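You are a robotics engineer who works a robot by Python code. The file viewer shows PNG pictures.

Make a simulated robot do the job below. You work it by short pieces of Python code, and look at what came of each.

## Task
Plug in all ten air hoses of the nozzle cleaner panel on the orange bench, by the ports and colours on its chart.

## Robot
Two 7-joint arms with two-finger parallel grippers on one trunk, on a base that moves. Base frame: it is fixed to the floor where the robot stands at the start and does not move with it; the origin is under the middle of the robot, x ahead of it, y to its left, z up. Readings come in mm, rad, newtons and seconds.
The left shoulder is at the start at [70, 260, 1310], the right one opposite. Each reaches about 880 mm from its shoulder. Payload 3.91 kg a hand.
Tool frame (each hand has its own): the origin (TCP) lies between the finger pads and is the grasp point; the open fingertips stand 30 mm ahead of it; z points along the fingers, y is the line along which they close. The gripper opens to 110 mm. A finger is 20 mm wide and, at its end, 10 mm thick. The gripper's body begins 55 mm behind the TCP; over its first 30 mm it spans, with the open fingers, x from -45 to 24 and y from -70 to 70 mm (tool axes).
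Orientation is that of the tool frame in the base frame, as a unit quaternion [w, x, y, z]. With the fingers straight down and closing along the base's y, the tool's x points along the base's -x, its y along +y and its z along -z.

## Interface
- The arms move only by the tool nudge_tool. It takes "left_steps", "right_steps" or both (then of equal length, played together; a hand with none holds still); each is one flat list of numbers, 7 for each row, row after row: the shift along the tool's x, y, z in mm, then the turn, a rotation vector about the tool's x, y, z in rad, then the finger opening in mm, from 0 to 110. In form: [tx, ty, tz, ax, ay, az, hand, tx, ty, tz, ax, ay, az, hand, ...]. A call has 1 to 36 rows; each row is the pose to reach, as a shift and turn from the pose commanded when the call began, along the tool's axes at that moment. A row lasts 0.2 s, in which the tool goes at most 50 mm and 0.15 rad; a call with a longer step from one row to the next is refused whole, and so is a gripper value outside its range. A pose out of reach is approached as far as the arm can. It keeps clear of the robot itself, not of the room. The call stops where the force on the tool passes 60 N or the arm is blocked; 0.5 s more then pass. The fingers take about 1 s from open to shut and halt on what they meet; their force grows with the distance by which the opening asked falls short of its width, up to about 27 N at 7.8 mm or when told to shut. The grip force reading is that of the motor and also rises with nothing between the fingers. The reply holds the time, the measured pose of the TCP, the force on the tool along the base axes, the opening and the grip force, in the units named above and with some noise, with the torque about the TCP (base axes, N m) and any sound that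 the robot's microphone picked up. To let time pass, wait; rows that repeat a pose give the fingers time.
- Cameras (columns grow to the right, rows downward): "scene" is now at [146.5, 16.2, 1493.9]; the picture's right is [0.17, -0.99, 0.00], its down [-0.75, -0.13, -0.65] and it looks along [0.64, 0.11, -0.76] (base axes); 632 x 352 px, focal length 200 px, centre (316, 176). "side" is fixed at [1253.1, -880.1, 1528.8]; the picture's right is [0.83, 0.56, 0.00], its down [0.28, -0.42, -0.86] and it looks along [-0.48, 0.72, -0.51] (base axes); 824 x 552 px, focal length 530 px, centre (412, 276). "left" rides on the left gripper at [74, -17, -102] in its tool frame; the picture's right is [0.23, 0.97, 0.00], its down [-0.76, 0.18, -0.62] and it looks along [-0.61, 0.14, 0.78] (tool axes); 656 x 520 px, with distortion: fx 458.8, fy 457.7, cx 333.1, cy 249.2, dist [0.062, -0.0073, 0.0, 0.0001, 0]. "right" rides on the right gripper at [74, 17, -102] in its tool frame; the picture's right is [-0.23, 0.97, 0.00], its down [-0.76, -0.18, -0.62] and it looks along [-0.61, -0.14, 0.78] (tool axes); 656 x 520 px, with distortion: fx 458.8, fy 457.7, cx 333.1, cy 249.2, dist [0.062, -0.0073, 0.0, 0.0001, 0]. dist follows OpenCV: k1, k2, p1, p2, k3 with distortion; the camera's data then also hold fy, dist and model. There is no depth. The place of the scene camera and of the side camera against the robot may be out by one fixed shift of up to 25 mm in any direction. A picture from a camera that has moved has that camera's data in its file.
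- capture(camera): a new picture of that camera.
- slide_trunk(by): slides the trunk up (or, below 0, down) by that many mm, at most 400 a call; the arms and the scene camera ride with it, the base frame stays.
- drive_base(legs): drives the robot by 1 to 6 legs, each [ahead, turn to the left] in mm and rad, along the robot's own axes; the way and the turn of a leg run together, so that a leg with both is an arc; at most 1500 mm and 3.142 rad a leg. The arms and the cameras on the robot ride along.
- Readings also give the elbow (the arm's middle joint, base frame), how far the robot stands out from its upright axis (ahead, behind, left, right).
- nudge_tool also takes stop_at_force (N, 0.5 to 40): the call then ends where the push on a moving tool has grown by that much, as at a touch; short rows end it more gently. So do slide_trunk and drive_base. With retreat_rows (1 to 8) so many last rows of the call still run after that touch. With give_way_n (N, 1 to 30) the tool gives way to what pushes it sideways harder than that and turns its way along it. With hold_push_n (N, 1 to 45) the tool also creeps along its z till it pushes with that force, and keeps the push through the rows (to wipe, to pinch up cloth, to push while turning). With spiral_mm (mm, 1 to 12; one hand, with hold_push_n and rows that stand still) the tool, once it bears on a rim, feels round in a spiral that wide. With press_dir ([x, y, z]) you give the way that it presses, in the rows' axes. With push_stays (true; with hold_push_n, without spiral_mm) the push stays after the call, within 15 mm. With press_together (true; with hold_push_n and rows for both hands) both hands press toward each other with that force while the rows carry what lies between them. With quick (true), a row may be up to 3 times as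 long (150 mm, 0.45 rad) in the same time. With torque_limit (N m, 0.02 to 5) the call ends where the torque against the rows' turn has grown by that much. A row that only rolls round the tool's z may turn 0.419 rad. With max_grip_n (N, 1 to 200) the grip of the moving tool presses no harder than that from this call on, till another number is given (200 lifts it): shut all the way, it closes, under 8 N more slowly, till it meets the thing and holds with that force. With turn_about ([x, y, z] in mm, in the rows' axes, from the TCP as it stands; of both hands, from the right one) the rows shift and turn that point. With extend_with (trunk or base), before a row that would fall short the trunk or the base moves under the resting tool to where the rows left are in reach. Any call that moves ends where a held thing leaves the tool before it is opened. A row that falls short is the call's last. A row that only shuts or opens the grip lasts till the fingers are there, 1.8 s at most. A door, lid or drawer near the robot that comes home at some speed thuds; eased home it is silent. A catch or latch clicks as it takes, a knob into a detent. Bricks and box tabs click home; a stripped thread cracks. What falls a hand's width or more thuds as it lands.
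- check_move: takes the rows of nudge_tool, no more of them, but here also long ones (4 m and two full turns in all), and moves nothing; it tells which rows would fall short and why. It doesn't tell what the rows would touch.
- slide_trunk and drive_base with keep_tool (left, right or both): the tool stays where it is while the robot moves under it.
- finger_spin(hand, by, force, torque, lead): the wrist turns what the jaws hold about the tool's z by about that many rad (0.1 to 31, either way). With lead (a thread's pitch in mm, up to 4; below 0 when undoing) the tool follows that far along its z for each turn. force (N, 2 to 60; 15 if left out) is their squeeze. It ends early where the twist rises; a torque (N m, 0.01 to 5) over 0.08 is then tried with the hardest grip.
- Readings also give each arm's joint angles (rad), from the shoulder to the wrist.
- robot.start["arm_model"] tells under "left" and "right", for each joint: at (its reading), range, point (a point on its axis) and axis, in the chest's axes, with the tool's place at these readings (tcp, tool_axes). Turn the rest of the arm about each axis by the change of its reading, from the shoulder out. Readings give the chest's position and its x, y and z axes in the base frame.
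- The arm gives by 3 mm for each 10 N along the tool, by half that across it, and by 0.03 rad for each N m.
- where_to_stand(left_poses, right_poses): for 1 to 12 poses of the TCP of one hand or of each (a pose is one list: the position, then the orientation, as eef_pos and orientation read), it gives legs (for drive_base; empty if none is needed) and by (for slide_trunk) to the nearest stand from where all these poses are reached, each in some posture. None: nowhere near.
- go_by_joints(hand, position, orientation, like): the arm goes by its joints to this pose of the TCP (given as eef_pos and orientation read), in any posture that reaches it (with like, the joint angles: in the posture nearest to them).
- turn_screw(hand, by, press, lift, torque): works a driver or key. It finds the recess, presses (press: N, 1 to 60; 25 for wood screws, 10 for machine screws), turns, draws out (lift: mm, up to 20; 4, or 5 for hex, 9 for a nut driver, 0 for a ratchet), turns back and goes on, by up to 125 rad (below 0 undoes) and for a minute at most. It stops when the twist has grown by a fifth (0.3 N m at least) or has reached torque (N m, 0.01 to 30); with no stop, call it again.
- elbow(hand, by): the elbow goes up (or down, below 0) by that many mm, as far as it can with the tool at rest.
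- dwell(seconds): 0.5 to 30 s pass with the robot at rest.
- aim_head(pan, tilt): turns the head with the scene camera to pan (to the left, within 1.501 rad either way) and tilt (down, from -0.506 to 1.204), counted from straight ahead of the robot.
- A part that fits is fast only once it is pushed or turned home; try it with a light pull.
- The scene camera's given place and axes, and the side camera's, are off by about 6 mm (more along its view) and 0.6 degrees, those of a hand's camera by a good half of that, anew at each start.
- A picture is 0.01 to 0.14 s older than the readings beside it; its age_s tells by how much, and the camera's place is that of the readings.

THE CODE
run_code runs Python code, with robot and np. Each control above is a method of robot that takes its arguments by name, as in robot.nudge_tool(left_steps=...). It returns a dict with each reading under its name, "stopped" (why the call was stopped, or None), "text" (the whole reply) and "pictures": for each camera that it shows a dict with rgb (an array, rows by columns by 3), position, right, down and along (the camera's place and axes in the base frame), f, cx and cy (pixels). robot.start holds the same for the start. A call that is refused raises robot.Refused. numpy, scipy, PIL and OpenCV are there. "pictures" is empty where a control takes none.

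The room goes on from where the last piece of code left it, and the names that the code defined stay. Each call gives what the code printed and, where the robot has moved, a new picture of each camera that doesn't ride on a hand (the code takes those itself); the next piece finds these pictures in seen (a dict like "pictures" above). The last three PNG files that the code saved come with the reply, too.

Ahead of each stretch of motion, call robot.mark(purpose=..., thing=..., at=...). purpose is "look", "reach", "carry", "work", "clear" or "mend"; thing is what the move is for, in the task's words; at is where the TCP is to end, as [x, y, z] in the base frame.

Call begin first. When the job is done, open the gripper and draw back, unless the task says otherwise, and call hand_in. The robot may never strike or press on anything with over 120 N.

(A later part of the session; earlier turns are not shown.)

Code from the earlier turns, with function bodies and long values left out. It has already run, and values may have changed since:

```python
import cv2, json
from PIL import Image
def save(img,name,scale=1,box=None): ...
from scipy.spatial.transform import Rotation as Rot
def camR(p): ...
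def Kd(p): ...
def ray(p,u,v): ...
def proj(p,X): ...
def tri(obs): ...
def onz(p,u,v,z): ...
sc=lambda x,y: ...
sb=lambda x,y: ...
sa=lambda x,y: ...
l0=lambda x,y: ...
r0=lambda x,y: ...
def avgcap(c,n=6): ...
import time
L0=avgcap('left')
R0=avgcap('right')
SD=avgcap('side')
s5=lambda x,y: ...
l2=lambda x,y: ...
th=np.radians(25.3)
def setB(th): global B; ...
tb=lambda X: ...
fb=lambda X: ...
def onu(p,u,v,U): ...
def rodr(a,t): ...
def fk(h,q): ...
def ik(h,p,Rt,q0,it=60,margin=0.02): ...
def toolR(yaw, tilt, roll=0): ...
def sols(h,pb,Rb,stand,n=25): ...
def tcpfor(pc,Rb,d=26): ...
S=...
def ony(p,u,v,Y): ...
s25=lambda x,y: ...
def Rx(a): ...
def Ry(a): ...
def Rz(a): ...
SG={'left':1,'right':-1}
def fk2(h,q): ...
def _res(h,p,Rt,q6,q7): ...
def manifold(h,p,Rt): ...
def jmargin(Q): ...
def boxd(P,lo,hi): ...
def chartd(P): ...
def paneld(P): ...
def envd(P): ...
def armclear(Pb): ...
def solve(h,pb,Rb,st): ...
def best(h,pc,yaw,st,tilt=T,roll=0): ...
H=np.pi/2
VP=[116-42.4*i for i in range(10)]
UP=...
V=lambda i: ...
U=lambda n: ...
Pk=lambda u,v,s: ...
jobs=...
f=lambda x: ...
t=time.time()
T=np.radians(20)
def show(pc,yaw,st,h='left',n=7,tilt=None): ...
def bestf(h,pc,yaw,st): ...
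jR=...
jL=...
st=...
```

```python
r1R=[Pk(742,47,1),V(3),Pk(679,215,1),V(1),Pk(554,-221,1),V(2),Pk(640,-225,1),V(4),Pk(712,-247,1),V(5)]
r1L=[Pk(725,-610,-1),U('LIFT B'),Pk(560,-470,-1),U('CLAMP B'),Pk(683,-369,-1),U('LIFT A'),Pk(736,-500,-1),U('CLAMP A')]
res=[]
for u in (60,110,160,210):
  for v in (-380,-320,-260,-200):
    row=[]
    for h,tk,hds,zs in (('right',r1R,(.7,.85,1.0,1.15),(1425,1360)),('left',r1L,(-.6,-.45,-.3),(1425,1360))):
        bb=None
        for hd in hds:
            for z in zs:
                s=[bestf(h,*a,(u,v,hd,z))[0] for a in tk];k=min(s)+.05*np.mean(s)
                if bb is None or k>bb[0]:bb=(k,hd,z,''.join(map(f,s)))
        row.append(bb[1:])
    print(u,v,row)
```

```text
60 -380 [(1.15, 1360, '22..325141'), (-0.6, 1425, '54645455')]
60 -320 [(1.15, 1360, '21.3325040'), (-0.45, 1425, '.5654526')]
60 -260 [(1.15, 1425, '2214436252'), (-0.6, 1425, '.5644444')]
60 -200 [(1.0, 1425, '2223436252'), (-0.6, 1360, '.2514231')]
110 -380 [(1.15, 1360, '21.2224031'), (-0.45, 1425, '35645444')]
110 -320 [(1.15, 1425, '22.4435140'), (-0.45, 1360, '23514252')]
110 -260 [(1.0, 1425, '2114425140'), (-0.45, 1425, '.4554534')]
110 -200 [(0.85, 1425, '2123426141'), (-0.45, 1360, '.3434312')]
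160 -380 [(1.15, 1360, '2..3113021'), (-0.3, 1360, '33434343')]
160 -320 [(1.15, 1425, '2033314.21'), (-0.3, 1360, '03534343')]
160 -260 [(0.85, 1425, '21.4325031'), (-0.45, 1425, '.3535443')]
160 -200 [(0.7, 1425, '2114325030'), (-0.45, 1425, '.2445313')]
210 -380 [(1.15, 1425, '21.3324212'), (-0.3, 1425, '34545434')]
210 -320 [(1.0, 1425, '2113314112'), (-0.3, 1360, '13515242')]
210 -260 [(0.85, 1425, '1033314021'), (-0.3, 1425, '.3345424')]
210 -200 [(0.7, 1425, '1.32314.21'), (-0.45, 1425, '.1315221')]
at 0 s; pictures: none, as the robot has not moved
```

```python
def showf(h,pc,yaw,st,roll=0,n=6):
    Rb=toolR(yaw,T,roll);Q,P,C=solve(h,tcpfor(pc,Rb),Rb,st)
    ok=(Q[:,2]<0.6)&(Q[:,6]>-0.6)&(Q[:,4]<0.3)&(Q[:,1]<1.6);Q,P,C=Q[ok],P[ok],C[ok]
    print(pc,round(yaw,2),len(Q),'roll',roll)
    o=np.argsort(P[:,1,2])
    for i in o[np.linspace(0,len(o)-1,n).astype(int)] if len(o) else []: print('    ',Q[i],P[i,1].round(),'m%.2f c%.0f'%(jmargin(Q[i]),C[i]))
st=(110,-260,1.0,1425)
for a in r1R: showf('right',*a,st)
showf('right',*V(4),st,.3);showf('right',*V(4),st,-.3)
```

```text
(742, 47, 880) 1.57 71 roll 0
     [ 0.46  0.03  0.6   1.18 -0.61 -1.41 -0.54] [ 495. -198. 1098.] m0.43 c-46
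     [ 0.48  0.22  0.36  1.06 -1.05 -1.21  0.06] [ 551. -230. 1113.] m0.42 c-17
     [ 0.53  0.43 -0.09  1.02 -1.15 -0.87  0.48] [ 606. -259. 1143.] m0.32 c-9
     [ 0.67  0.63 -0.67  1.06 -1.05 -0.5   0.84] [ 657. -272. 1191.] m0.42 c-3
     [ 0.99  0.74 -1.49  1.15 -0.76 -0.15  1.26] [ 699. -256. 1264.] m0.71 c19
     [ 1.42  0.58 -2.55  1.23 -0.17  0.07  1.86] [ 702. -180. 1350.] m0.01 c28
(790, 31.200000000000003, 937) 0 58 roll 0
     [ 0.47  0.26 -0.16  1.3   0.21 -1.57  0.84] [ 549. -228. 1112.] m0.44 c-52
     [ 0.5   0.29 -0.05  1.27 -0.51 -1.56  1.44] [ 566. -232. 1121.] m0.45 c-37
     [ 0.59  0.36 -0.1   1.15 -1.05 -1.48  1.98] [ 597. -223. 1148.] m0.42 c-23
     [ 0.73  0.47 -0.42  1.05 -1.31 -1.25  2.41] [ 636. -217. 1188.] m0.16 c16
     [ 0.9   0.56 -0.88  1.04 -1.32 -0.94  2.7 ] [ 667. -211. 1233.] m0.14 c37
     [ 1.16  0.61 -1.53  1.1  -1.19 -0.55  3.  ] [ 690. -191. 1295.] m0.00 c58
(679, 215, 880) 1.57 48 roll 0
     [ 0.73 -0.03  0.19  0.67 -0.17 -1.12 -0.54] [ 510. -106. 1164.] m0.37 c-47
     [ 0.78  0.07 -0.03  0.58 -0.5  -1.01 -0.12] [ 542. -114. 1178.] m0.47 c-52
     [ 0.86  0.13 -0.28  0.46 -0.68 -0.83  0.18] [ 566. -107. 1202.] m0.43 c-24
     [ 1.12  0.13 -1.63  0.31 -0.79  0.11  1.2 ] [ 567.  -65. 1260.] m0.27 c13
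     [ 1.2   0.18 -2.05  0.52 -0.6   0.25  1.61] [ 587.  -72. 1274.] m0.49 c11
     [ 1.29  0.15 -2.51  0.65 -0.29  0.35  2.04] [ 591.  -64. 1296.] m0.05 c7
(790, 116.0, 937) 0 62 roll 0
     [ 0.7   0.16 -0.25  0.93  0.22 -1.43  0.9 ] [ 554. -148. 1158.] m0.56 c-45
     [ 0.75  0.25 -0.3   0.88 -0.47 -1.4   1.56] [ 587. -158. 1177.] m0.61 c-22
     [ 0.89  0.31 -0.52  0.73 -0.88 -1.22  2.04] [ 615. -144. 1217.] m0.59 c12
     [ 1.05  0.33 -0.94  0.59 -1.06 -0.9   2.39] [ 627. -121. 1259.] m0.40 c46
     [ 1.18  0.31 -1.39  0.54 -1.11 -0.55  2.67] [ 625. -100. 1288.] m0.34 c58
     [ 1.3   0.27 -1.94  0.6  -1.05 -0.15  3.  ] [ 621.  -83. 1314.] m0.00 c58
(554, -221, 880) 1.57 11 roll 0
     [-0.43  0.46  0.31  2.09 -1.38 -0.82  0.84] [ 453. -533. 1109.] m0.09 c95
     [-0.48  0.67  0.08  2.1  -1.09 -0.77  0.9 ] [ 509. -561. 1150.] m0.37 c95
     [-0.46  0.86 -0.15  2.11 -0.85 -0.74  0.96] [ 562. -565. 1188.] m0.40 c95
     [-0.26  1.12 -0.62  2.12 -0.51 -0.7   1.05] [ 634. -540. 1243.] m0.39 c95
     [ 0.31  1.25 -1.42  2.13 -0.21 -0.68  1.14] [ 687. -489. 1284.] m0.39 c95
     [ 1.12  1.1  -2.55  2.13  0.21 -0.68  1.26] [ 729. -387. 1321.] m0.01 c95
(790, 73.6, 937) 0 60 roll 0
     [ 0.58  0.21 -0.22  1.13  0.25 -1.51  0.84] [ 552. -189. 1132.] m0.49 c-53
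     [ 0.61  0.28 -0.17  1.11 -0.46 -1.5   1.47] [ 577. -198. 1144.] m0.51 c-47
     [ 0.74  0.36 -0.32  0.96 -0.98 -1.36  2.04] [ 612. -188. 1180.] m0.48 c-11
     [ 0.89  0.43 -0.68  0.86 -1.18 -1.1   2.42] [ 641. -176. 1222.] m0.28 c25
     [ 1.06  0.48 -1.17  0.85 -1.21 -0.75  2.72] [ 659. -160. 1266.] m0.26 c51
     [ 1.25  0.47 -1.71  0.9  -1.12 -0.4   3.  ] [ 666. -139. 1309.] m0.00 c58
(640, -225, 880) 1.57 15 roll 0
     [-0.32  0.56  0.39  1.87 -1.41 -0.7   0.75] [ 506. -516. 1118.] m0.05 c87
     [-0.36  0.65  0.29  1.88 -1.29 -0.65  0.78] [ 526. -533. 1138.] m0.18 c88
     [-0.39  0.88  0.02  1.91 -1.   -0.55  0.89] [ 579. -553. 1192.] m0.47 c91
     [-0.37  1.03 -0.18  1.93 -0.81 -0.5   0.96] [ 615. -552. 1229.] m0.59 c92
     [-0.12  1.24 -0.69  1.94 -0.52 -0.44  1.08] [ 667. -526. 1283.] m0.57 c94
     [ 1.06  1.28 -2.24  1.95 -0.09 -0.41  1.26] [ 723. -445. 1344.] m0.33 c95
(790, -11.199999999999989, 937) 0 53 roll 0
     [ 0.37  0.29 -0.06  1.44  0.08 -1.61  0.9 ] [ 542. -265. 1097.] m0.40 c-39
     [ 0.39  0.29  0.07  1.41 -0.53 -1.6   1.38] [ 550. -262. 1103.] m0.40 c-27
     [ 0.48  0.33  0.09  1.3  -1.13 -1.57  1.92] [ 577. -249. 1123.] m0.34 c-12
     [ 0.58  0.44 -0.13  1.19 -1.44 -1.4   2.37] [ 617. -247. 1156.] m0.03 c8
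     [ 0.78  0.64 -0.73  1.2  -1.42 -1.    2.75] [ 671. -253. 1216.] m0.05 c32
     [ 1.06  0.72 -1.36  1.26 -1.26 -0.66  3.  ] [ 702. -239. 1281.] m0.00 c56
(712, -247, 880) 1.57 21 roll 0
     [-0.25  0.65  0.45  1.64 -1.4  -0.6   0.59] [ 544. -510. 1135.] m0.06 c27
     [-0.31  0.78  0.3   1.67 -1.24 -0.5   0.66] [ 567. -532. 1165.] m0.23 c29
     [-0.35  0.97  0.06  1.71 -0.99 -0.37  0.78] [ 606. -548. 1215.] m0.47 c34
     [-0.32  1.15 -0.23  1.73 -0.76 -0.28  0.9 ] [ 643. -545. 1262.] m0.71 c38
     [ 0.16  1.36 -1.02  1.76 -0.42 -0.2   1.08] [ 691. -511. 1322.] m0.75 c43
     [ 1.27  1.3  -2.45  1.77 -0.07 -0.17  1.26] [ 727. -447. 1367.] m0.12 c45
(790, -53.599999999999994, 937) 0 32 roll 0
     [ 0.27  0.29  0.08  1.56 -0.09 -1.63  0.96] [ 529. -296. 1085.] m0.38 c-23
     [ 0.28  0.28  0.14  1.55 -0.34 -1.63  1.14] [ 530. -292. 1086.] m0.38 c-16
     [ 0.32  0.28  0.23  1.51 -0.73 -1.63  1.44] [ 536. -283. 1090.] m0.37 c-7
     [ 0.38  0.29  0.29  1.43 -1.16 -1.63  1.8 ] [ 551. -269. 1101.] m0.30 c0
     [ 0.72  0.74 -0.75  1.35 -1.46 -0.95  2.84] [ 681. -294. 1218.] m0.01 c35
     [ 0.94  0.82 -1.22  1.39 -1.3  -0.73  3.  ] [ 708. -285. 1269.] m0.00 c51
(790, -11.199999999999989, 937) 0 60 roll 0.3
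     [ 0.27  0.09  0.34  1.58 -0.02 -1.41  0.72] [ 473. -256. 1071.] m0.49 c-46
     [ 0.27  0.14  0.35  1.57 -0.34 -1.4   1.03] [ 488. -270. 1073.] m0.54 c-26
     [ 0.29  0.31  0.25  1.51 -0.89 -1.32  1.68] [ 540. -297. 1090.] m0.58 c10
     [ 0.35  0.52 -0.04  1.47 -1.08 -1.14  2.16] [ 601. -325. 1127.] m0.38 c30
     [ 0.53  0.78 -0.6   1.48 -1.03 -0.88  2.58] [ 670. -341. 1197.] m0.42 c33
     [ 1.06  0.93 -1.56  1.52 -0.79 -0.6   3.  ] [ 724. -310. 1301.] m0.00 c51
(790, -11.199999999999989, 937) 0 34 roll -0.3
     [ 0.53  0.34 -0.29  1.22 -0.06 -1.77  1.08] [ 578. -230. 1131.] m0.24 c-46
     [ 0.54  0.35 -0.37  1.21  0.19 -1.77  0.9 ] [ 580. -230. 1132.] m0.24 c-48
     [ 0.58  0.31 -0.11  1.13 -0.77 -1.77  1.62] [ 582. -213. 1140.] m0.23 c-43
     [ 0.67  0.31 -0.07  0.98 -1.17 -1.75  1.98] [ 595. -195. 1160.] m0.25 c-31
     [ 0.76  0.34 -0.19  0.83 -1.43 -1.66  2.28] [ 613. -180. 1186.] m0.03 c-11
     [ 1.24  0.45 -1.74  0.86 -1.39 -0.41  3.  ] [ 663. -137. 1304.] m0.00 c56
at 0 s; pictures: none, as the robot has not moved
```

```python
def bestf(h,pc,yaw,st,rolls=None):
    if rolls is None: rolls=(0,) if yaw!=0 else (-.35*SG[h],)
    bb=(-9,None,None)
    for ro in rolls:
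        Rb=toolR(yaw,T,ro);Q,P,C=solve(h,tcpfor(pc,Rb),Rb,st)
        if len(Q)==0:continue
        ok=(Q[:,2]<0.6)&(Q[:,6]>-0.6)&(Q[:,4]<0.3)&(Q[:,1]<1.6)
        sco=np.where(ok,np.minimum(jmargin(Q),C/100),-9);i=sco.argmax()
        if sco[i]>bb[0]:bb=(sco[i],Q[i],ro)
    return bb
for u in (110,160,210):
  for v in (-350,-300,-250):
    row=[]
    for hd in (.85,1.0,1.15,1.3):
        row.append(''.join(f(bestf('right',*a,(u,v,hd,1425))[0]) for a in r1R))
    for hd in (-.45,-.3,-.15):
        row.append(''.join(f(bestf('left',*a,(u,v,hd,1400),(0,-.3) if a[1]==0 else None)[0]) for a in r1L))
    print(u,v,row)
```

```text
110 -350 ['14..547444', '24.5446344', '23.4435334', '2313335343', '35664655', '.6564646', '.64636.6']
110 -300 ['24.4446444', '23.4446344', '2313335344', '2333335343', '.5564556', '.6564616', '.63636.6']
110 -250 ['24.4446344', '2323435343', '2343335343', '2353332313', '.6554536', '.64646.6', '.62636.6']
160 -350 ['23.3446334', '23.4435324', '22.3324324', '2232324322', '435.524.', '16564645', '.6464626']
160 -300 ['23.4435334', '2203324334', '2242324333', '1252224232', '2451534.', '.5465635', '.6364606']
160 -250 ['2203335334', '2242324233', '1252224232', '1252222213', '.5545542', '.5364616', '.52636.6']
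210 -350 ['23.4435325', '23.3324414', '1332223314', '1252223312', '405.5.3.', '26545534', '.6464536']
210 -300 ['23.3324324', '1232224314', '1251223324', '0251213121', '316.503.', '05445534', '.5354615']
210 -250 ['1232324324', '1251223323', '0151213221', '0151112111', '035.524.', '.4355424', '.42646.6']
at 0 s; pictures: none, as the robot has not moved
```

```python
LOG=[]
def rec(r):
    global S
    S=r;LOG.append({k:v for k,v in r.items() if k not in('pictures',)})
    return r
def quatR(q): return Rot.from_quat([q[1],q[2],q[3],q[0]]).as_matrix()
def Rquat(M):
    q=Rot.from_matrix(M).as_quat();return [float(q[3]),float(q[0]),float(q[1]),float(q[2])]
def stance(r=None):
    r=r or S;c=tb(r['chest position']);a=tb(r['chest axes'][0]);return (c[0],c[1],np.arctan2(a[1],a[0]),c[2])
def pose(h,r=None):
    r=r or S;return tb(r[h+'_eef_pos']),B@quatR(r[h+'_orientation'])
def mark(p,thing,at): robot.mark(purpose=p,thing=thing,at=[float(x) for x in fb(at)])
def brief(h,r=None):
    r=r or S;p,M=pose(h,r)
    print(h,'t',r['time'],'stop',r['stopped'],'p',p.round(1),'F',tb(r[h+'_wrist_force']).round(1),'open',r[h+'_opening'],'grip',r[h+'_grip_force'],'q',np.array(r[h+'_joint angles']),'elb',tb(r[h+'_elbow']).round(),'st',np.array(stance(r)))
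S=robot.start
mark('reach','blue air hose for valve port 3',(742,38,905))
rec(robot.slide_trunk(by=112));print(S['text'])
hd0=-th+0.003
# forward a, turn to 1.15, back b
A=np.array([[np.cos(hd0),-np.cos(1.13)],[np.sin(hd0),-np.sin(1.13)]]);ab=np.linalg.solve(A,[115,-255]);print(ab)
rec(robot.drive_base(legs=[[float(ab[0]),0],[0,float(1.13-hd0)],[-float(ab[1]),0]]));print(S['text']);print(stance())
rec(robot.aim_head(pan=-1.1,tilt=0.95))
```

```text
time: 2.0
left_eef_pos: [585.0, 242.0, 1452.3]
left_orientation: [-0.001, 0.0, 1.0, 0.0]
left_wrist_force: [-0.1, -0.2, 0.0]
left_ft_torque: [0.01, 0.0, 0.0]
left_opening: 109.8
left_grip_force: 0.1
left_joint angles: [2.382, 0.202, -2.332, 1.175, -1.461, 0.925, 2.274]
left_elbow: [345.1, 315.8, 1681.2]
right_eef_pos: [367.7, -123.2, 1464.5]
right_orientation: [0.0, 0.001, 1.0, 0.0]
right_wrist_force: [-0.2, -0.3, 0.8]
right_ft_torque: [-0.02, 0.0, 0.02]
right_opening: 110.1
right_grip_force: 0.0
right_joint angles: [2.435, 0.368, -1.557, 2.044, -1.461, 0.864, -2.978]
right_elbow: [303.6, -368.1, 1699.0]
trunk travel left (down, up): [-932.0, 8.0]
robot x, y, heading: [3.1, 0.7, 0.003]
stands out: [640.0, 284.0, 397.0, 424.0]
chest position: [0.7, 0.7, 1421.8]
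chest axes: [[1.0, 0.0, -0.0009], [0.0, 1.0, -0.0002], [0.0009, 0.0002, 1.0]]
head pan, tilt: [0.166, 0.862]
[212.81 182.03]
time: 9.2
left_eef_pos: [-26.8, 399.0, 1452.6]
left_orientation: [0.001, -0.706, 0.709, 0.001]
left_wrist_force: [0.3, 0.2, 0.2]
left_ft_torque: [0.03, -0.05, 0.01]
left_opening: 109.8
left_grip_force: 0.1
left_joint angles: [2.382, 0.201, -2.334, 1.171, -1.463, 0.927, 2.271]
left_elbow: [-98.6, 162.2, 1681.1]
right_eef_pos: [339.1, 179.7, 1466.7]
right_orientation: [0.0, -0.706, 0.708, 0.0]
right_wrist_force: [-0.2, -0.4, -0.1]
right_ft_torque: [0.04, 0.06, 0.0]
right_opening: 110.1
right_grip_force: 0.0
right_joint angles: [2.435, 0.367, -1.557, 2.04, -1.463, 0.866, -2.983]
right_elbow: [585.2, 118.8, 1697.7]
trunk travel left (down, up): [-932.0, 8.0]
robot x, y, heading: [212.0, -183.3, 1.567]
stands out: [636.0, 284.0, 397.0, 424.0]
chest position: [213.4, -185.8, 1421.9]
chest axes: [[0.003, 1.0, 0.0017], [-1.0, 0.003, 0.0], [0.0, -0.0017, 1.0]]
head pan, tilt: [0.166, 0.862]
(np.float64(113.52812508026976), np.float64(-259.1767057737995), np.float64(1.1262280350402827), np.float64(1421.9))
at 11 s; pictures: scene, side
```

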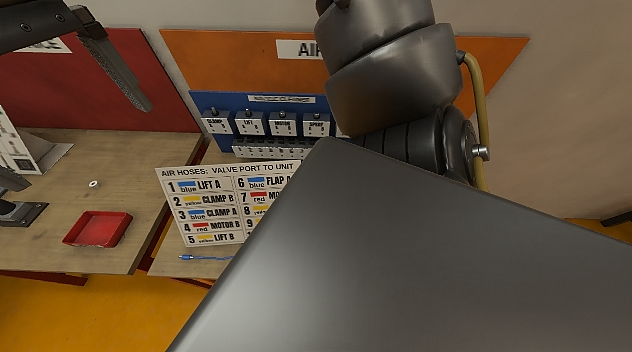

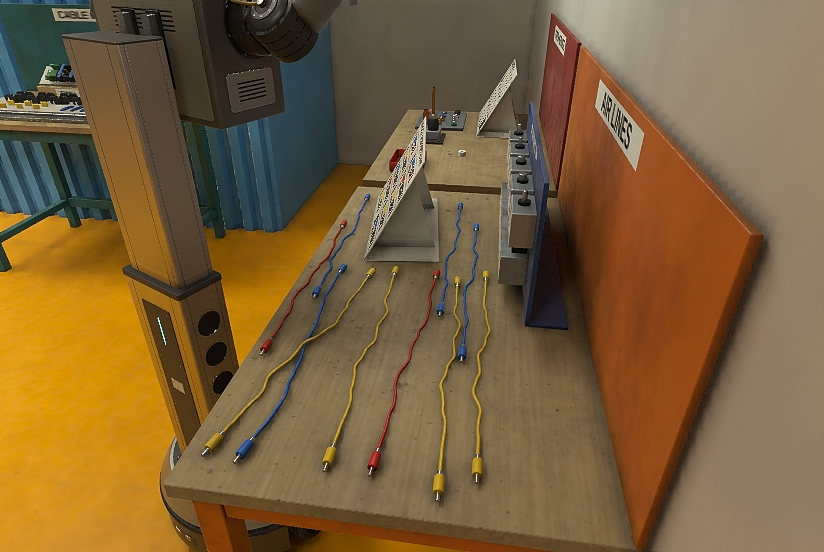

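```python
def handpts(h,o):
    P=[]
    for s in (-1,1):
        for x in (-10,10):
            for z,w in ((30,10),(5,11),(0,14),(-55,15)):
                P+= [(x,s*(o/2+w),z,0),(x,s*o/2,z,0)]
        for x in (-22,24):
            for z in (-55,-85,-110): P.append((x,s*52,z,0))
        for z in (-55,-90): P.append((-45,s*17,z,0))
    P.append((80,-17*SG[h],-112,28));P.append((55,0,-125,22))
    for z in (-120,-150,-190):P.append((0,0,z,42))
    return np.array(P,float)
def handclear(h,p,M,o,table=False):
    Hp=handpts(h,o);W=p+Hp[:,:3]@M.T
    return (chartd(W)-Hp[:,3]).min(),(paneld(W)-Hp[:,3]).min(),(W[:,2]-872-Hp[:,3]).min()
def fkb(h,q,st):
    Z=Rz(np.float64(st[2]));o=np.array([st[0],st[1],st[3]]);P,M=fk2(h,q);return P@Z.T+o,Z@M
def jpath(h,q0,q1,st,o,n=11):
    for t in np.linspace(0,1,n):
        q=np.array(q0)*(1-t)+np.array(q1)*t;P,M=fkb(h,q,st)
        print('%.1f'%t,'tcp',P[4].round(),'z',M[:,2],'W6',P[3].round(),'elb',P[1].round(),'arm %.0f'%armclear(P),'hand',np.array(handclear(h,P[4],M,o)).round())
st=stance()
print(fkb('right',S['right_joint angles'],st)[0][4],pose('right')[0])
showf('right',(720,20,1150),H,st,n=9)
showf('right',(742,47,880),H,st,n=9)
```

```text
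[ 382.69   21.1  1464.93] [ 383.47   21.26 1466.5 ]
(720, 20, 1150) 1.57 6 roll 0
     [ 1.28  1.2  -1.15  1.92 -1.41 -0.13  1.8 ] [ 757. -307. 1386.] m0.06 c149
     [ 1.28  1.2  -1.15  1.92 -1.41 -0.13  1.8 ] [ 757. -307. 1386.] m0.06 c149
     [ 1.46  1.22 -1.4   1.93 -1.31 -0.1   1.82] [ 758. -310. 1409.] m0.16 c161
     [ 1.46  1.22 -1.4   1.93 -1.31 -0.1   1.82] [ 758. -310. 1409.] m0.16 c161
     [ 1.82  1.21 -1.89  1.95 -1.12 -0.05  1.85] [ 757. -310. 1450.] m0.34 c161
     [ 1.88  1.2  -1.97  1.95 -1.09 -0.04  1.86] [ 756. -309. 1458.] m0.38 c161
     [ 1.88  1.2  -1.97  1.95 -1.09 -0.04  1.86] [ 756. -309. 1458.] m0.38 c161
     [ 2.14  1.13 -2.38  1.97 -0.89  0.    1.9 ] [ 750. -300. 1500.] m0.19 c161
     [ 2.21  1.09 -2.5   1.97 -0.82  0.01  1.92] [ 746. -295. 1515.] m0.07 c161
(742, 47, 880) 1.57 52 roll 0
     [ 0.38  0.27  0.58  1.19 -1.27 -1.25  0.21] [ 551. -213. 1095.] m0.19 c-22
     [ 0.36  0.37  0.4   1.18 -1.3  -1.1   0.39] [ 576. -233. 1105.] m0.17 c-8
     [ 0.36  0.47  0.19  1.18 -1.28 -0.94  0.54] [ 602. -251. 1118.] m0.19 c-14
     [ 0.38  0.61 -0.09  1.21 -1.21 -0.74  0.72] [ 635. -269. 1143.] m0.26 c-15
     [ 0.44  0.75 -0.41  1.24 -1.1  -0.55  0.89] [ 666. -278. 1175.] m0.37 c-7
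     [ 0.56  0.85 -0.74  1.28 -0.98 -0.4   1.05] [ 692. -278. 1208.] m0.49 c2
     [ 0.8   0.94 -1.25  1.32 -0.78 -0.24  1.26] [ 718. -264. 1255.] m0.69 c12
     [ 1.12  0.94 -1.86  1.36 -0.53 -0.11  1.5 ] [ 733. -232. 1306.] m0.70 c21
     [ 1.42  0.81 -2.51  1.39 -0.18 -0.03  1.8 ] [ 729. -175. 1355.] m0.06 c27
at 11 s; pictures: none, as the robot has not moved
```

```python
def pickq(h,p,M,st,qref,wm=1.):
    Q,P,C=solve(h,p,M,st)
    d=np.linalg.norm(Q-np.array(qref),axis=1);i=d.argmin();return Q[i],C[i]
M1=toolR(H,T);p1=tcpfor((725,10,1090),M1)
showf('right',(725,10,1090),H,st,n=8)
q1,c=pickq('right',p1,M1,st,[1.55,1.15,-1.75,1.85,-.95,-.1,1.7]);print(q1,c)
jpath('right',S['right_joint angles'],q1,st,110)
```

```text
(725, 10, 1090) 1.57 7 roll 0
     [ 0.91  1.17 -0.86  1.87 -1.38 -0.25  1.67] [ 748. -320. 1334.] m0.09 c109
     [ 0.91  1.17 -0.86  1.87 -1.38 -0.25  1.67] [ 748. -320. 1334.] m0.09 c109
     [ 0.98  1.19 -0.96  1.87 -1.33 -0.23  1.68] [ 750. -321. 1344.] m0.13 c116
     [ 1.15  1.22 -1.21  1.89 -1.23 -0.2   1.7 ] [ 754. -321. 1367.] m0.23 c116
     [ 1.47  1.24 -1.64  1.9  -1.08 -0.15  1.74] [ 757. -319. 1403.] m0.39 c115
     [ 1.49  1.24 -1.67  1.9  -1.07 -0.15  1.74] [ 758. -318. 1405.] m0.40 c115
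     [ 1.86  1.19 -2.2   1.92 -0.86 -0.1   1.8 ] [ 757. -306. 1451.] m0.37 c115
     [ 1.87  1.19 -2.21  1.92 -0.85 -0.1   1.8 ] [ 757. -305. 1452.] m0.35 c115
[ 1.49  1.24 -1.67  1.9  -1.07 -0.15  1.74] 115.43294988429165
0.0 tcp [ 383.   21. 1465.] z [-0. -0. -1.] W6 [ 383.   21. 1655.] elb [ 577. -138. 1698.] arm 332 hand [331. 472. 563.]
0.1 tcp [ 406.   46. 1444.] z [-0.1   0.05 -0.99] W6 [ 425.   37. 1633.] elb [ 612. -135. 1667.] arm 332 hand [306. 457. 536.]
0.2 tcp [ 433.   68. 1420.] z [-0.18  0.1  -0.98] W6 [ 466.   49. 1606.] elb [ 645. -138. 1633.] arm 325 hand [287. 452. 510.]
0.3 tcp [ 462.   86. 1392.] z [-0.23  0.16 -0.96] W6 [ 507.   57. 1574.] elb [ 673. -145. 1598.] arm 294 hand [237. 394. 487.]
0.4 tcp [ 495.   99. 1359.] z [-0.27  0.21 -0.94] W6 [ 546.   59. 1538.] elb [ 698. -158. 1563.] arm 255 hand [183. 329. 447.]
0.5 tcp [ 530.  106. 1323.] z [-0.28  0.27 -0.92] W6 [ 583.   55. 1498.] elb [ 718. -175. 1528.] arm 223 hand [133. 276. 401.]
0.6 tcp [ 567.  104. 1283.] z [-0.27  0.32 -0.91] W6 [ 618.   44. 1456.] elb [ 734. -197. 1496.] arm 197 hand [ 89. 231. 357.]
0.7 tcp [ 606.   94. 1241.] z [-0.23  0.35 -0.91] W6 [ 650.   27. 1414.] elb [ 746. -223. 1466.] arm 178 hand [ 51. 164. 315.]
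0.8 tcp [ 646.   74. 1198.] z [-0.17  0.37 -0.91] W6 [ 678.    3. 1371.] elb [ 754. -252. 1441.] arm 167 hand [ 20. 115. 277.]
0.9 tcp [ 686.   43. 1155.] z [-0.09  0.37 -0.92] W6 [ 704.  -27. 1331.] elb [ 758. -284. 1420.] arm 156 hand [ 26.  75. 243.]
1.0 tcp [ 725.    1. 1114.] z [ 0.    0.34 -0.94] W6 [ 725.  -64. 1293.] elb [ 758. -318. 1405.] arm 115 hand [ 56.  21. 211.]
at 11 s; pictures: none, as the robot has not moved
```

```python
p1=tcpfor((730,10,1150),M1)
q1,c=pickq('right',p1,M1,st,[1.75,1.2,-1.8,1.93,-1.14,-.05,1.85]);print(q1,c)
jpath('right',S['right_joint angles'],q1,st,110)
def gobj(h,p,M,q):
    return rec(robot.go_by_joints(hand=h,position=[float(x) for x in fb(p)],orientation=Rquat(B.T@M),like=[float(x) for x in q]))
mark('reach','blue air hose for valve port 3',p1)
gobj('right',p1,M1,q1);brief('right');print(S['text'])
CMD={'right':(p1,M1)}
def cap(h,name=None,scale=1.5):
    p=robot.capture(camera=h)['pictures'][h]
    if name: save(p['rgb'][::-1,::-1] if h in('left','right') else p['rgb'],name,scale)
    return p
R1=cap('right','r.png')
```

```text
[ 1.73  1.25 -1.76  1.93 -1.18 -0.05  1.8 ] 154.63031006585985
0.0 tcp [ 383.   21. 1465.] z [-0. -0. -1.] W6 [ 383.   21. 1655.] elb [ 577. -138. 1698.] arm 332 hand [331. 472. 563.]
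0.1 tcp [ 410.   42. 1450.] z [-0.08  0.05 -1.  ] W6 [ 424.   33. 1639.] elb [ 610. -141. 1672.] arm 332 hand [310. 456. 542.]
0.2 tcp [ 440.   60. 1431.] z [-0.14  0.1  -0.98] W6 [ 466.   41. 1618.] elb [ 641. -147. 1645.] arm 327 hand [294. 451. 521.]
0.3 tcp [ 472.   75. 1408.] z [-0.18  0.16 -0.97] W6 [ 507.   45. 1593.] elb [ 669. -158. 1616.] arm 307 hand [251. 390. 502.]
0.4 tcp [ 506.   85. 1382.] z [-0.21  0.21 -0.95] W6 [ 546.   45. 1563.] elb [ 693. -171. 1586.] arm 271 hand [206. 326. 472.]
0.5 tcp [ 542.   90. 1353.] z [-0.22  0.26 -0.94] W6 [ 584.   40. 1531.] elb [ 713. -189. 1557.] arm 239 hand [166. 277. 434.]
0.6 tcp [ 580.   88. 1320.] z [-0.21  0.3  -0.93] W6 [ 619.   30. 1497.] elb [ 730. -210. 1528.] arm 212 hand [130. 235. 396.]
0.7 tcp [ 618.   79. 1285.] z [-0.18  0.34 -0.93] W6 [ 652.   15. 1461.] elb [ 742. -234. 1502.] arm 191 hand [ 97. 196. 360.]
0.8 tcp [ 657.   61. 1248.] z [-0.13  0.36 -0.93] W6 [ 681.   -6. 1424.] elb [ 751. -261. 1477.] arm 176 hand [ 69. 146. 327.]
0.9 tcp [ 694.   36. 1211.] z [-0.07  0.36 -0.93] W6 [ 708.  -32. 1388.] elb [ 756. -291. 1456.] arm 167 hand [ 52.  87. 298.]
1.0 tcp [ 730.    1. 1174.] z [ 0.    0.34 -0.94] W6 [ 730.  -64. 1353.] elb [ 757. -322. 1438.] arm 155 hand [ 63.  31. 271.]
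right t 16.5 stop None p [ 730.7    0.3 1174.1] F [ 0.1 -0.4 -0.9] open 110.1 grip 0.0 q [ 1.62  1.25 -1.64  1.93 -1.21 -0.07  1.8 ] elb [ 758. -324. 1428.] st [ 114.41 -256.61    1.13 1424.4 ]
time: 16.5
left_eef_pos: [-27.1, 401.6, 1452.9]
left_orientation: [0.0, -0.706, 0.709, 0.0]
left_wrist_force: [0.0, 0.1, -0.2]
left_ft_torque: [-0.01, 0.03, -0.02]
left_opening: 109.8
left_grip_force: 0.0
left_joint angles: [2.379, 0.208, -2.327, 1.18, -1.459, 0.916, 2.281]
left_elbow: [-100.7, 162.4, 1680.1]
right_eef_pos: [660.5, 312.6, 1174.1]
right_orientation: [-0.092, 0.831, -0.529, -0.148]
right_wrist_force: [0.2, -0.3, -0.9]
right_ft_torque: [0.0, 0.0, 0.02]
right_opening: 110.1
right_grip_force: 0.0
right_joint angles: [1.623, 1.251, -1.635, 1.927, -1.21, -0.066, 1.798]
right_elbow: [823.4, 30.7, 1428.5]
trunk travel left (down, up): [-932.0, 8.0]
robot x, y, heading: [212.0, -183.2, 1.567]
stands out: [639.0, 284.0, 399.0, 681.0]
chest position: [213.1, -183.1, 1424.4]
chest axes: [[0.003, 1.0, 0.0], [-1.0, 0.003, 0.0002], [0.0002, 0.0, 1.0]]
head pan, tilt: [-1.1, 0.951]
at 17 s; pictures: scene, side, r.png
```

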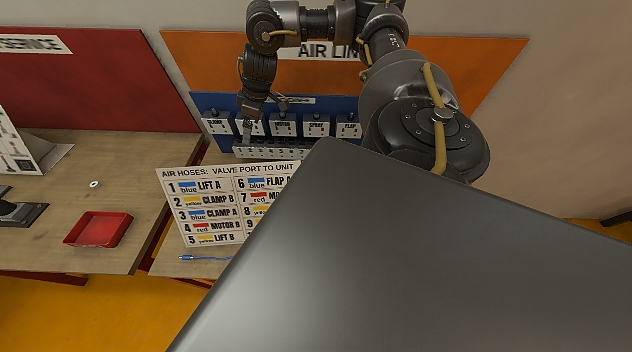

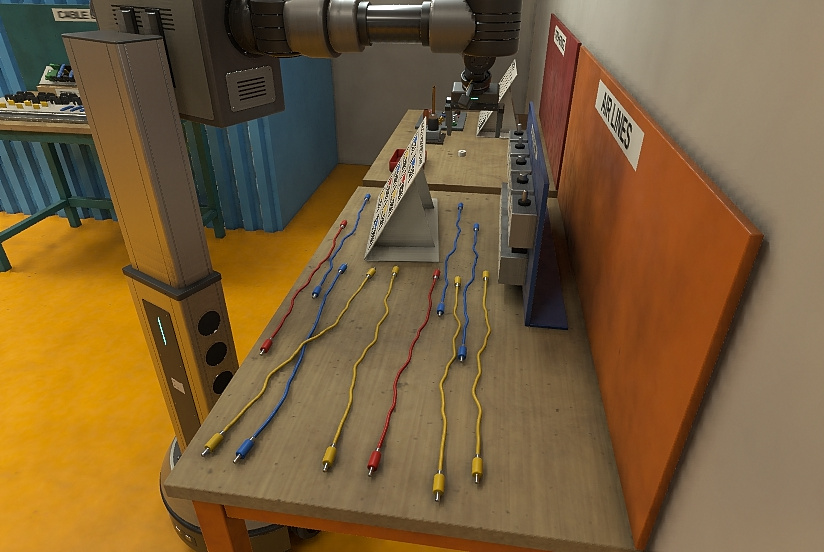

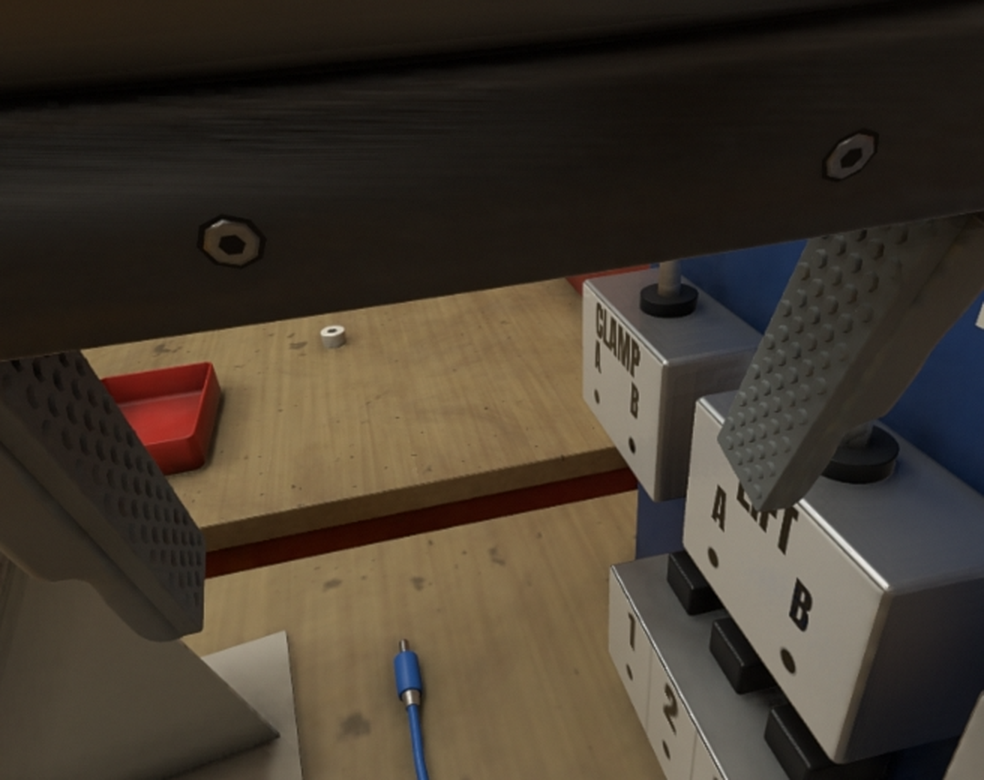

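```python
def unrot(x,y,s=1.5): return 655-(x/s-(.5-.5/s)),519-(y/s-(.5-.5/s))
def blob(p,u,v,r=9):
    g=p['rgb'].astype(float).mean(2);u0,v0=int(round(u)),int(round(v))
    w=g[max(0,v0-r):v0+r+1,max(0,u0-r):u0+r+1];bg=np.percentile(w,70);lo=w.min()
    m=(w<(bg+lo)/2).astype(np.uint8);n,lab=cv2.connectedComponents(m)
    yy,xx=np.mgrid[:w.shape[0],:w.shape[1]];xx=xx+max(0,u0-r);yy=yy+max(0,v0-r)
    d=np.where(m>0,(xx-u)**2+(yy-v)**2,1e9);k=lab.flat[d.argmin()]
    mm=cv2.dilate((lab==k).astype(np.uint8),np.ones((3,3),np.uint8))>0
    wt=np.clip(bg-w,0,None)*mm
    return (xx*wt).sum()/wt.sum(),(yy*wt).sum()/wt.sum()
OBS=[]  # (camname,pic,portname,u,v)
for i,(x,y) in enumerate([(1085,314),(990,332),(897,350),(807,368),(719,385),(632,401),(547,417),(465,432),(383,447),(302,462)]):
    OBS.append(('left',L0,i+1,*blob(L0,*l2(x,y)[1:],r=6)))
for n,(x,y) in zip(UP,[(1387,430),(1252,454),(1045,490),(924,511),(736,543),(625,562),(448,592),(342,610),(173,638)]):
    OBS.append(('left',L0,n,*blob(L0,*l2(x,y)[1:],r=7)))
for n,(x,y) in {1:(629,672),2:(666,748),'CLAMP A':(597,396),'CLAMP B':(632,444),'LIFT A':(713,557),'LIFT B':(788,660)}.items():
    OBS.append(('right',R1,n,*blob(R1,*unrot(x,y),r=10)))
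for n,(x,y) in {10:(823,426),9:(865,406)}.items(): OBS.append(('right',R0,n,*blob(R0,*r0(x,y)[1:],r=6)))
for n in [1,2,9,10,'CLAMP A','CLAMP B','LIFT A','LIFT B']:
    X,e=tri([(o[1],o[3],o[4]) for o in OBS if o[2]==n]);print(n,tb(X),e)
print('blue3 L',tb(onz(R1,*unrot(407,673),881)))
print('chart base corner',tb(onz(R1,*unrot(286,633),875)))
save(seen['side']['rgb'],'a.png',4,(230,0,560,150))
save(seen['scene']['rgb'],'b.png',5,(200,0,420,160))
d=np.abs(seen['side']['rgb'].astype(int)-SD['rgb']).max(2);save(np.clip(d*4,0,255).astype(np.uint8),'c.png',1.5)
```

```text
1 [818.66 121.69 918.37] [1.1, 1.1]
2 [818.85  77.8  917.13] [1.1, 1.1]
9 [ 808.85 -222.87  931.36] [2.6, 2.6]
10 [ 808.94 -266.45  930.69] [2.5, 2.5]
CLAMP A [ 828.59  198.98 1046.14] [0.2, 0.2]
CLAMP B [ 828.77  151.54 1045.37] [0.2, 0.2]
LIFT A [ 829.52   74.24 1043.46] [0.3, 0.3]
LIFT B [ 830.13   26.16 1041.92] [0.3, 0.3]
blue3 L [699.03 183.27 881.  ]
chart base corner [622.7  243.46 875.  ]
at 17 s; pictures: a.png, b.png, c.png
```

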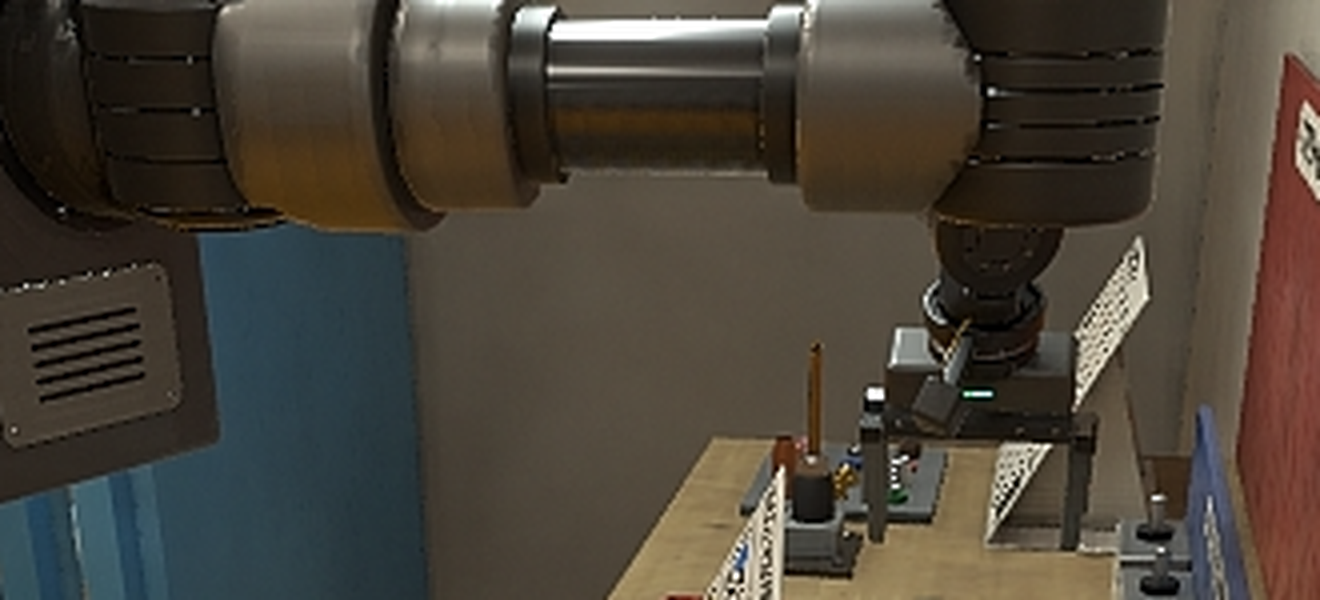

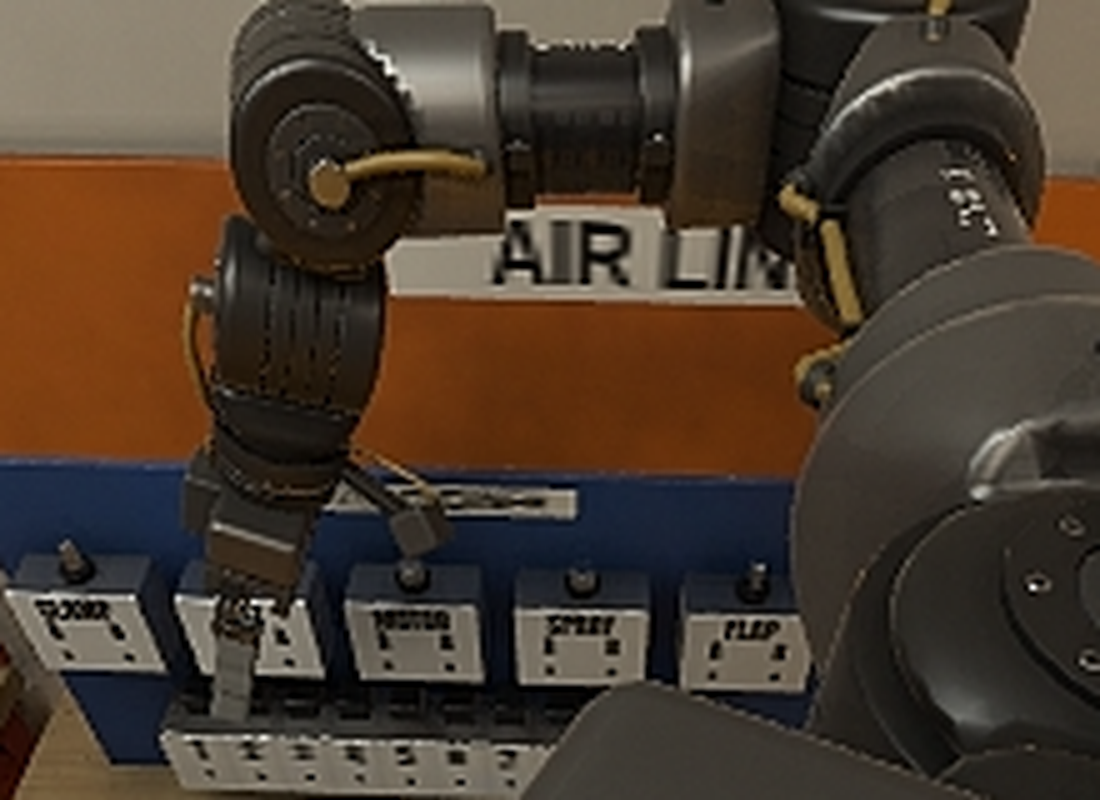

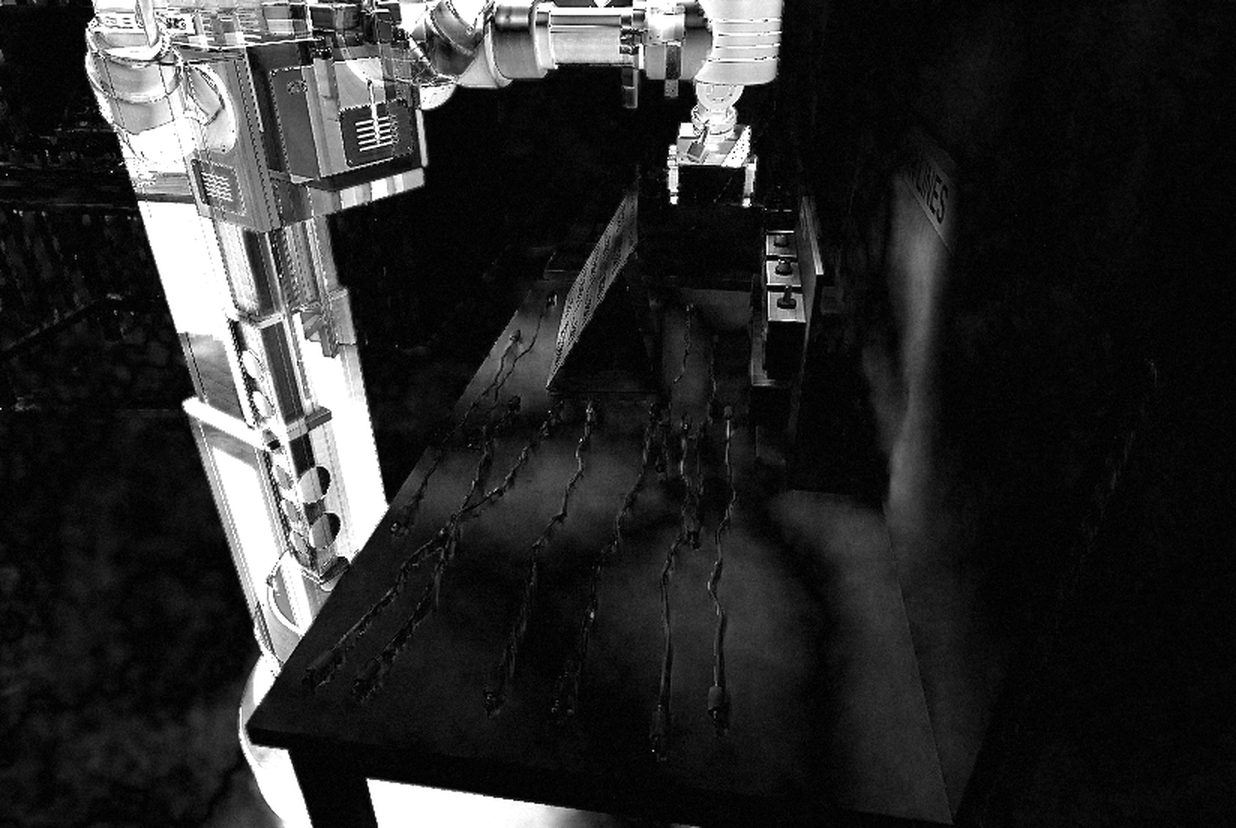

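```python
def nomcam(h):
    s=SG[h];pos=np.array([74,-17*s,-102.])
    al=np.array([-0.6065,0.141*s,0.7825]);ri=np.array([0.2266*s,0.974,0.]);dn=np.cross(al,ri)
    return pos,camR(dict(right=ri,down=dn,along=al))
for h,p,r in (('left',L0,robot.start),('right',R0,robot.start),('right',R1,S)):
    M=quatR(r[h+'_orientation']);print(h,M.T@(p['position']-np.array(r[h+'_eef_pos'])),(camR(p)@M).round(4).tolist())
def toolpic(h,p):
    pos,Rc=nomcam(h);q=dict(p);q.update(position=pos,right=Rc[0],down=Rc[1],along=Rc[2]);return q
def crops(items,name,r=30,s=6):
    ims=[]
    for img,pts_,c in items:
        u0,v0=int(round(c[0])),int(round(c[1]))
        w=cv2.getRectSubPix(img,(2*r+1,2*r+1),(float(u0),float(v0)));w=cv2.resize(w,None,fx=s,fy=s,interpolation=cv2.INTER_CUBIC)
        w=np.clip((w/255.)**.7*255,0,255).astype(np.uint8)
        for u,v in pts_: cv2.drawMarker(w,(int((u-u0+r+.5)*s),int((v-v0+r+.5)*s)),(255,0,0),cv2.MARKER_CROSS,9,1)
        ims.append(w)
    while len(ims)%4: ims.append(np.zeros_like(ims[0]))
    Image.fromarray(np.vstack([np.hstack(ims[i:i+4]) for i in range(0,len(ims),4)])).save(name)
it=[]
for h,p in (('right',R1),('left',L0)):
    tp=toolpic(h,p)
    for y in (-55,55):
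        for x in (-10,10):
            uv=proj(tp,[x,y,30])[0];print(h,x,y,uv);it.append((p['rgb'],[uv],uv))
crops(it,'a.png')
```

```text
left [  74.6  -17.6 -101. ] [[0.2266, 0.974, 0.0001], [-0.7621, 0.1773, -0.6227], [-0.6065, 0.141, 0.7825]]
right [  72.19   16.4  -102.64] [[-0.2276, 0.9738, -0.0015], [-0.7633, -0.1794, -0.6207], [-0.6047, -0.1401, 0.7841]]
right [  74.33   16.77 -102.24] [[-0.2278, 0.9737, -0.0004], [-0.7612, -0.1783, -0.6235], [-0.6072, -0.1417, 0.7818]]
right -10 -55 [189.64 234.06]
right 10 -55 [163.93 186.56]
right -10 55 [507.6  171.82]
right 10 55 [508.32 112.94]
left -10 -55 [158.64 171.83]
left 10 -55 [157.93 112.96]
left -10 55 [476.59 234.06]
left 10 55 [502.31 186.55]
at 17 s; pictures: a.png
```

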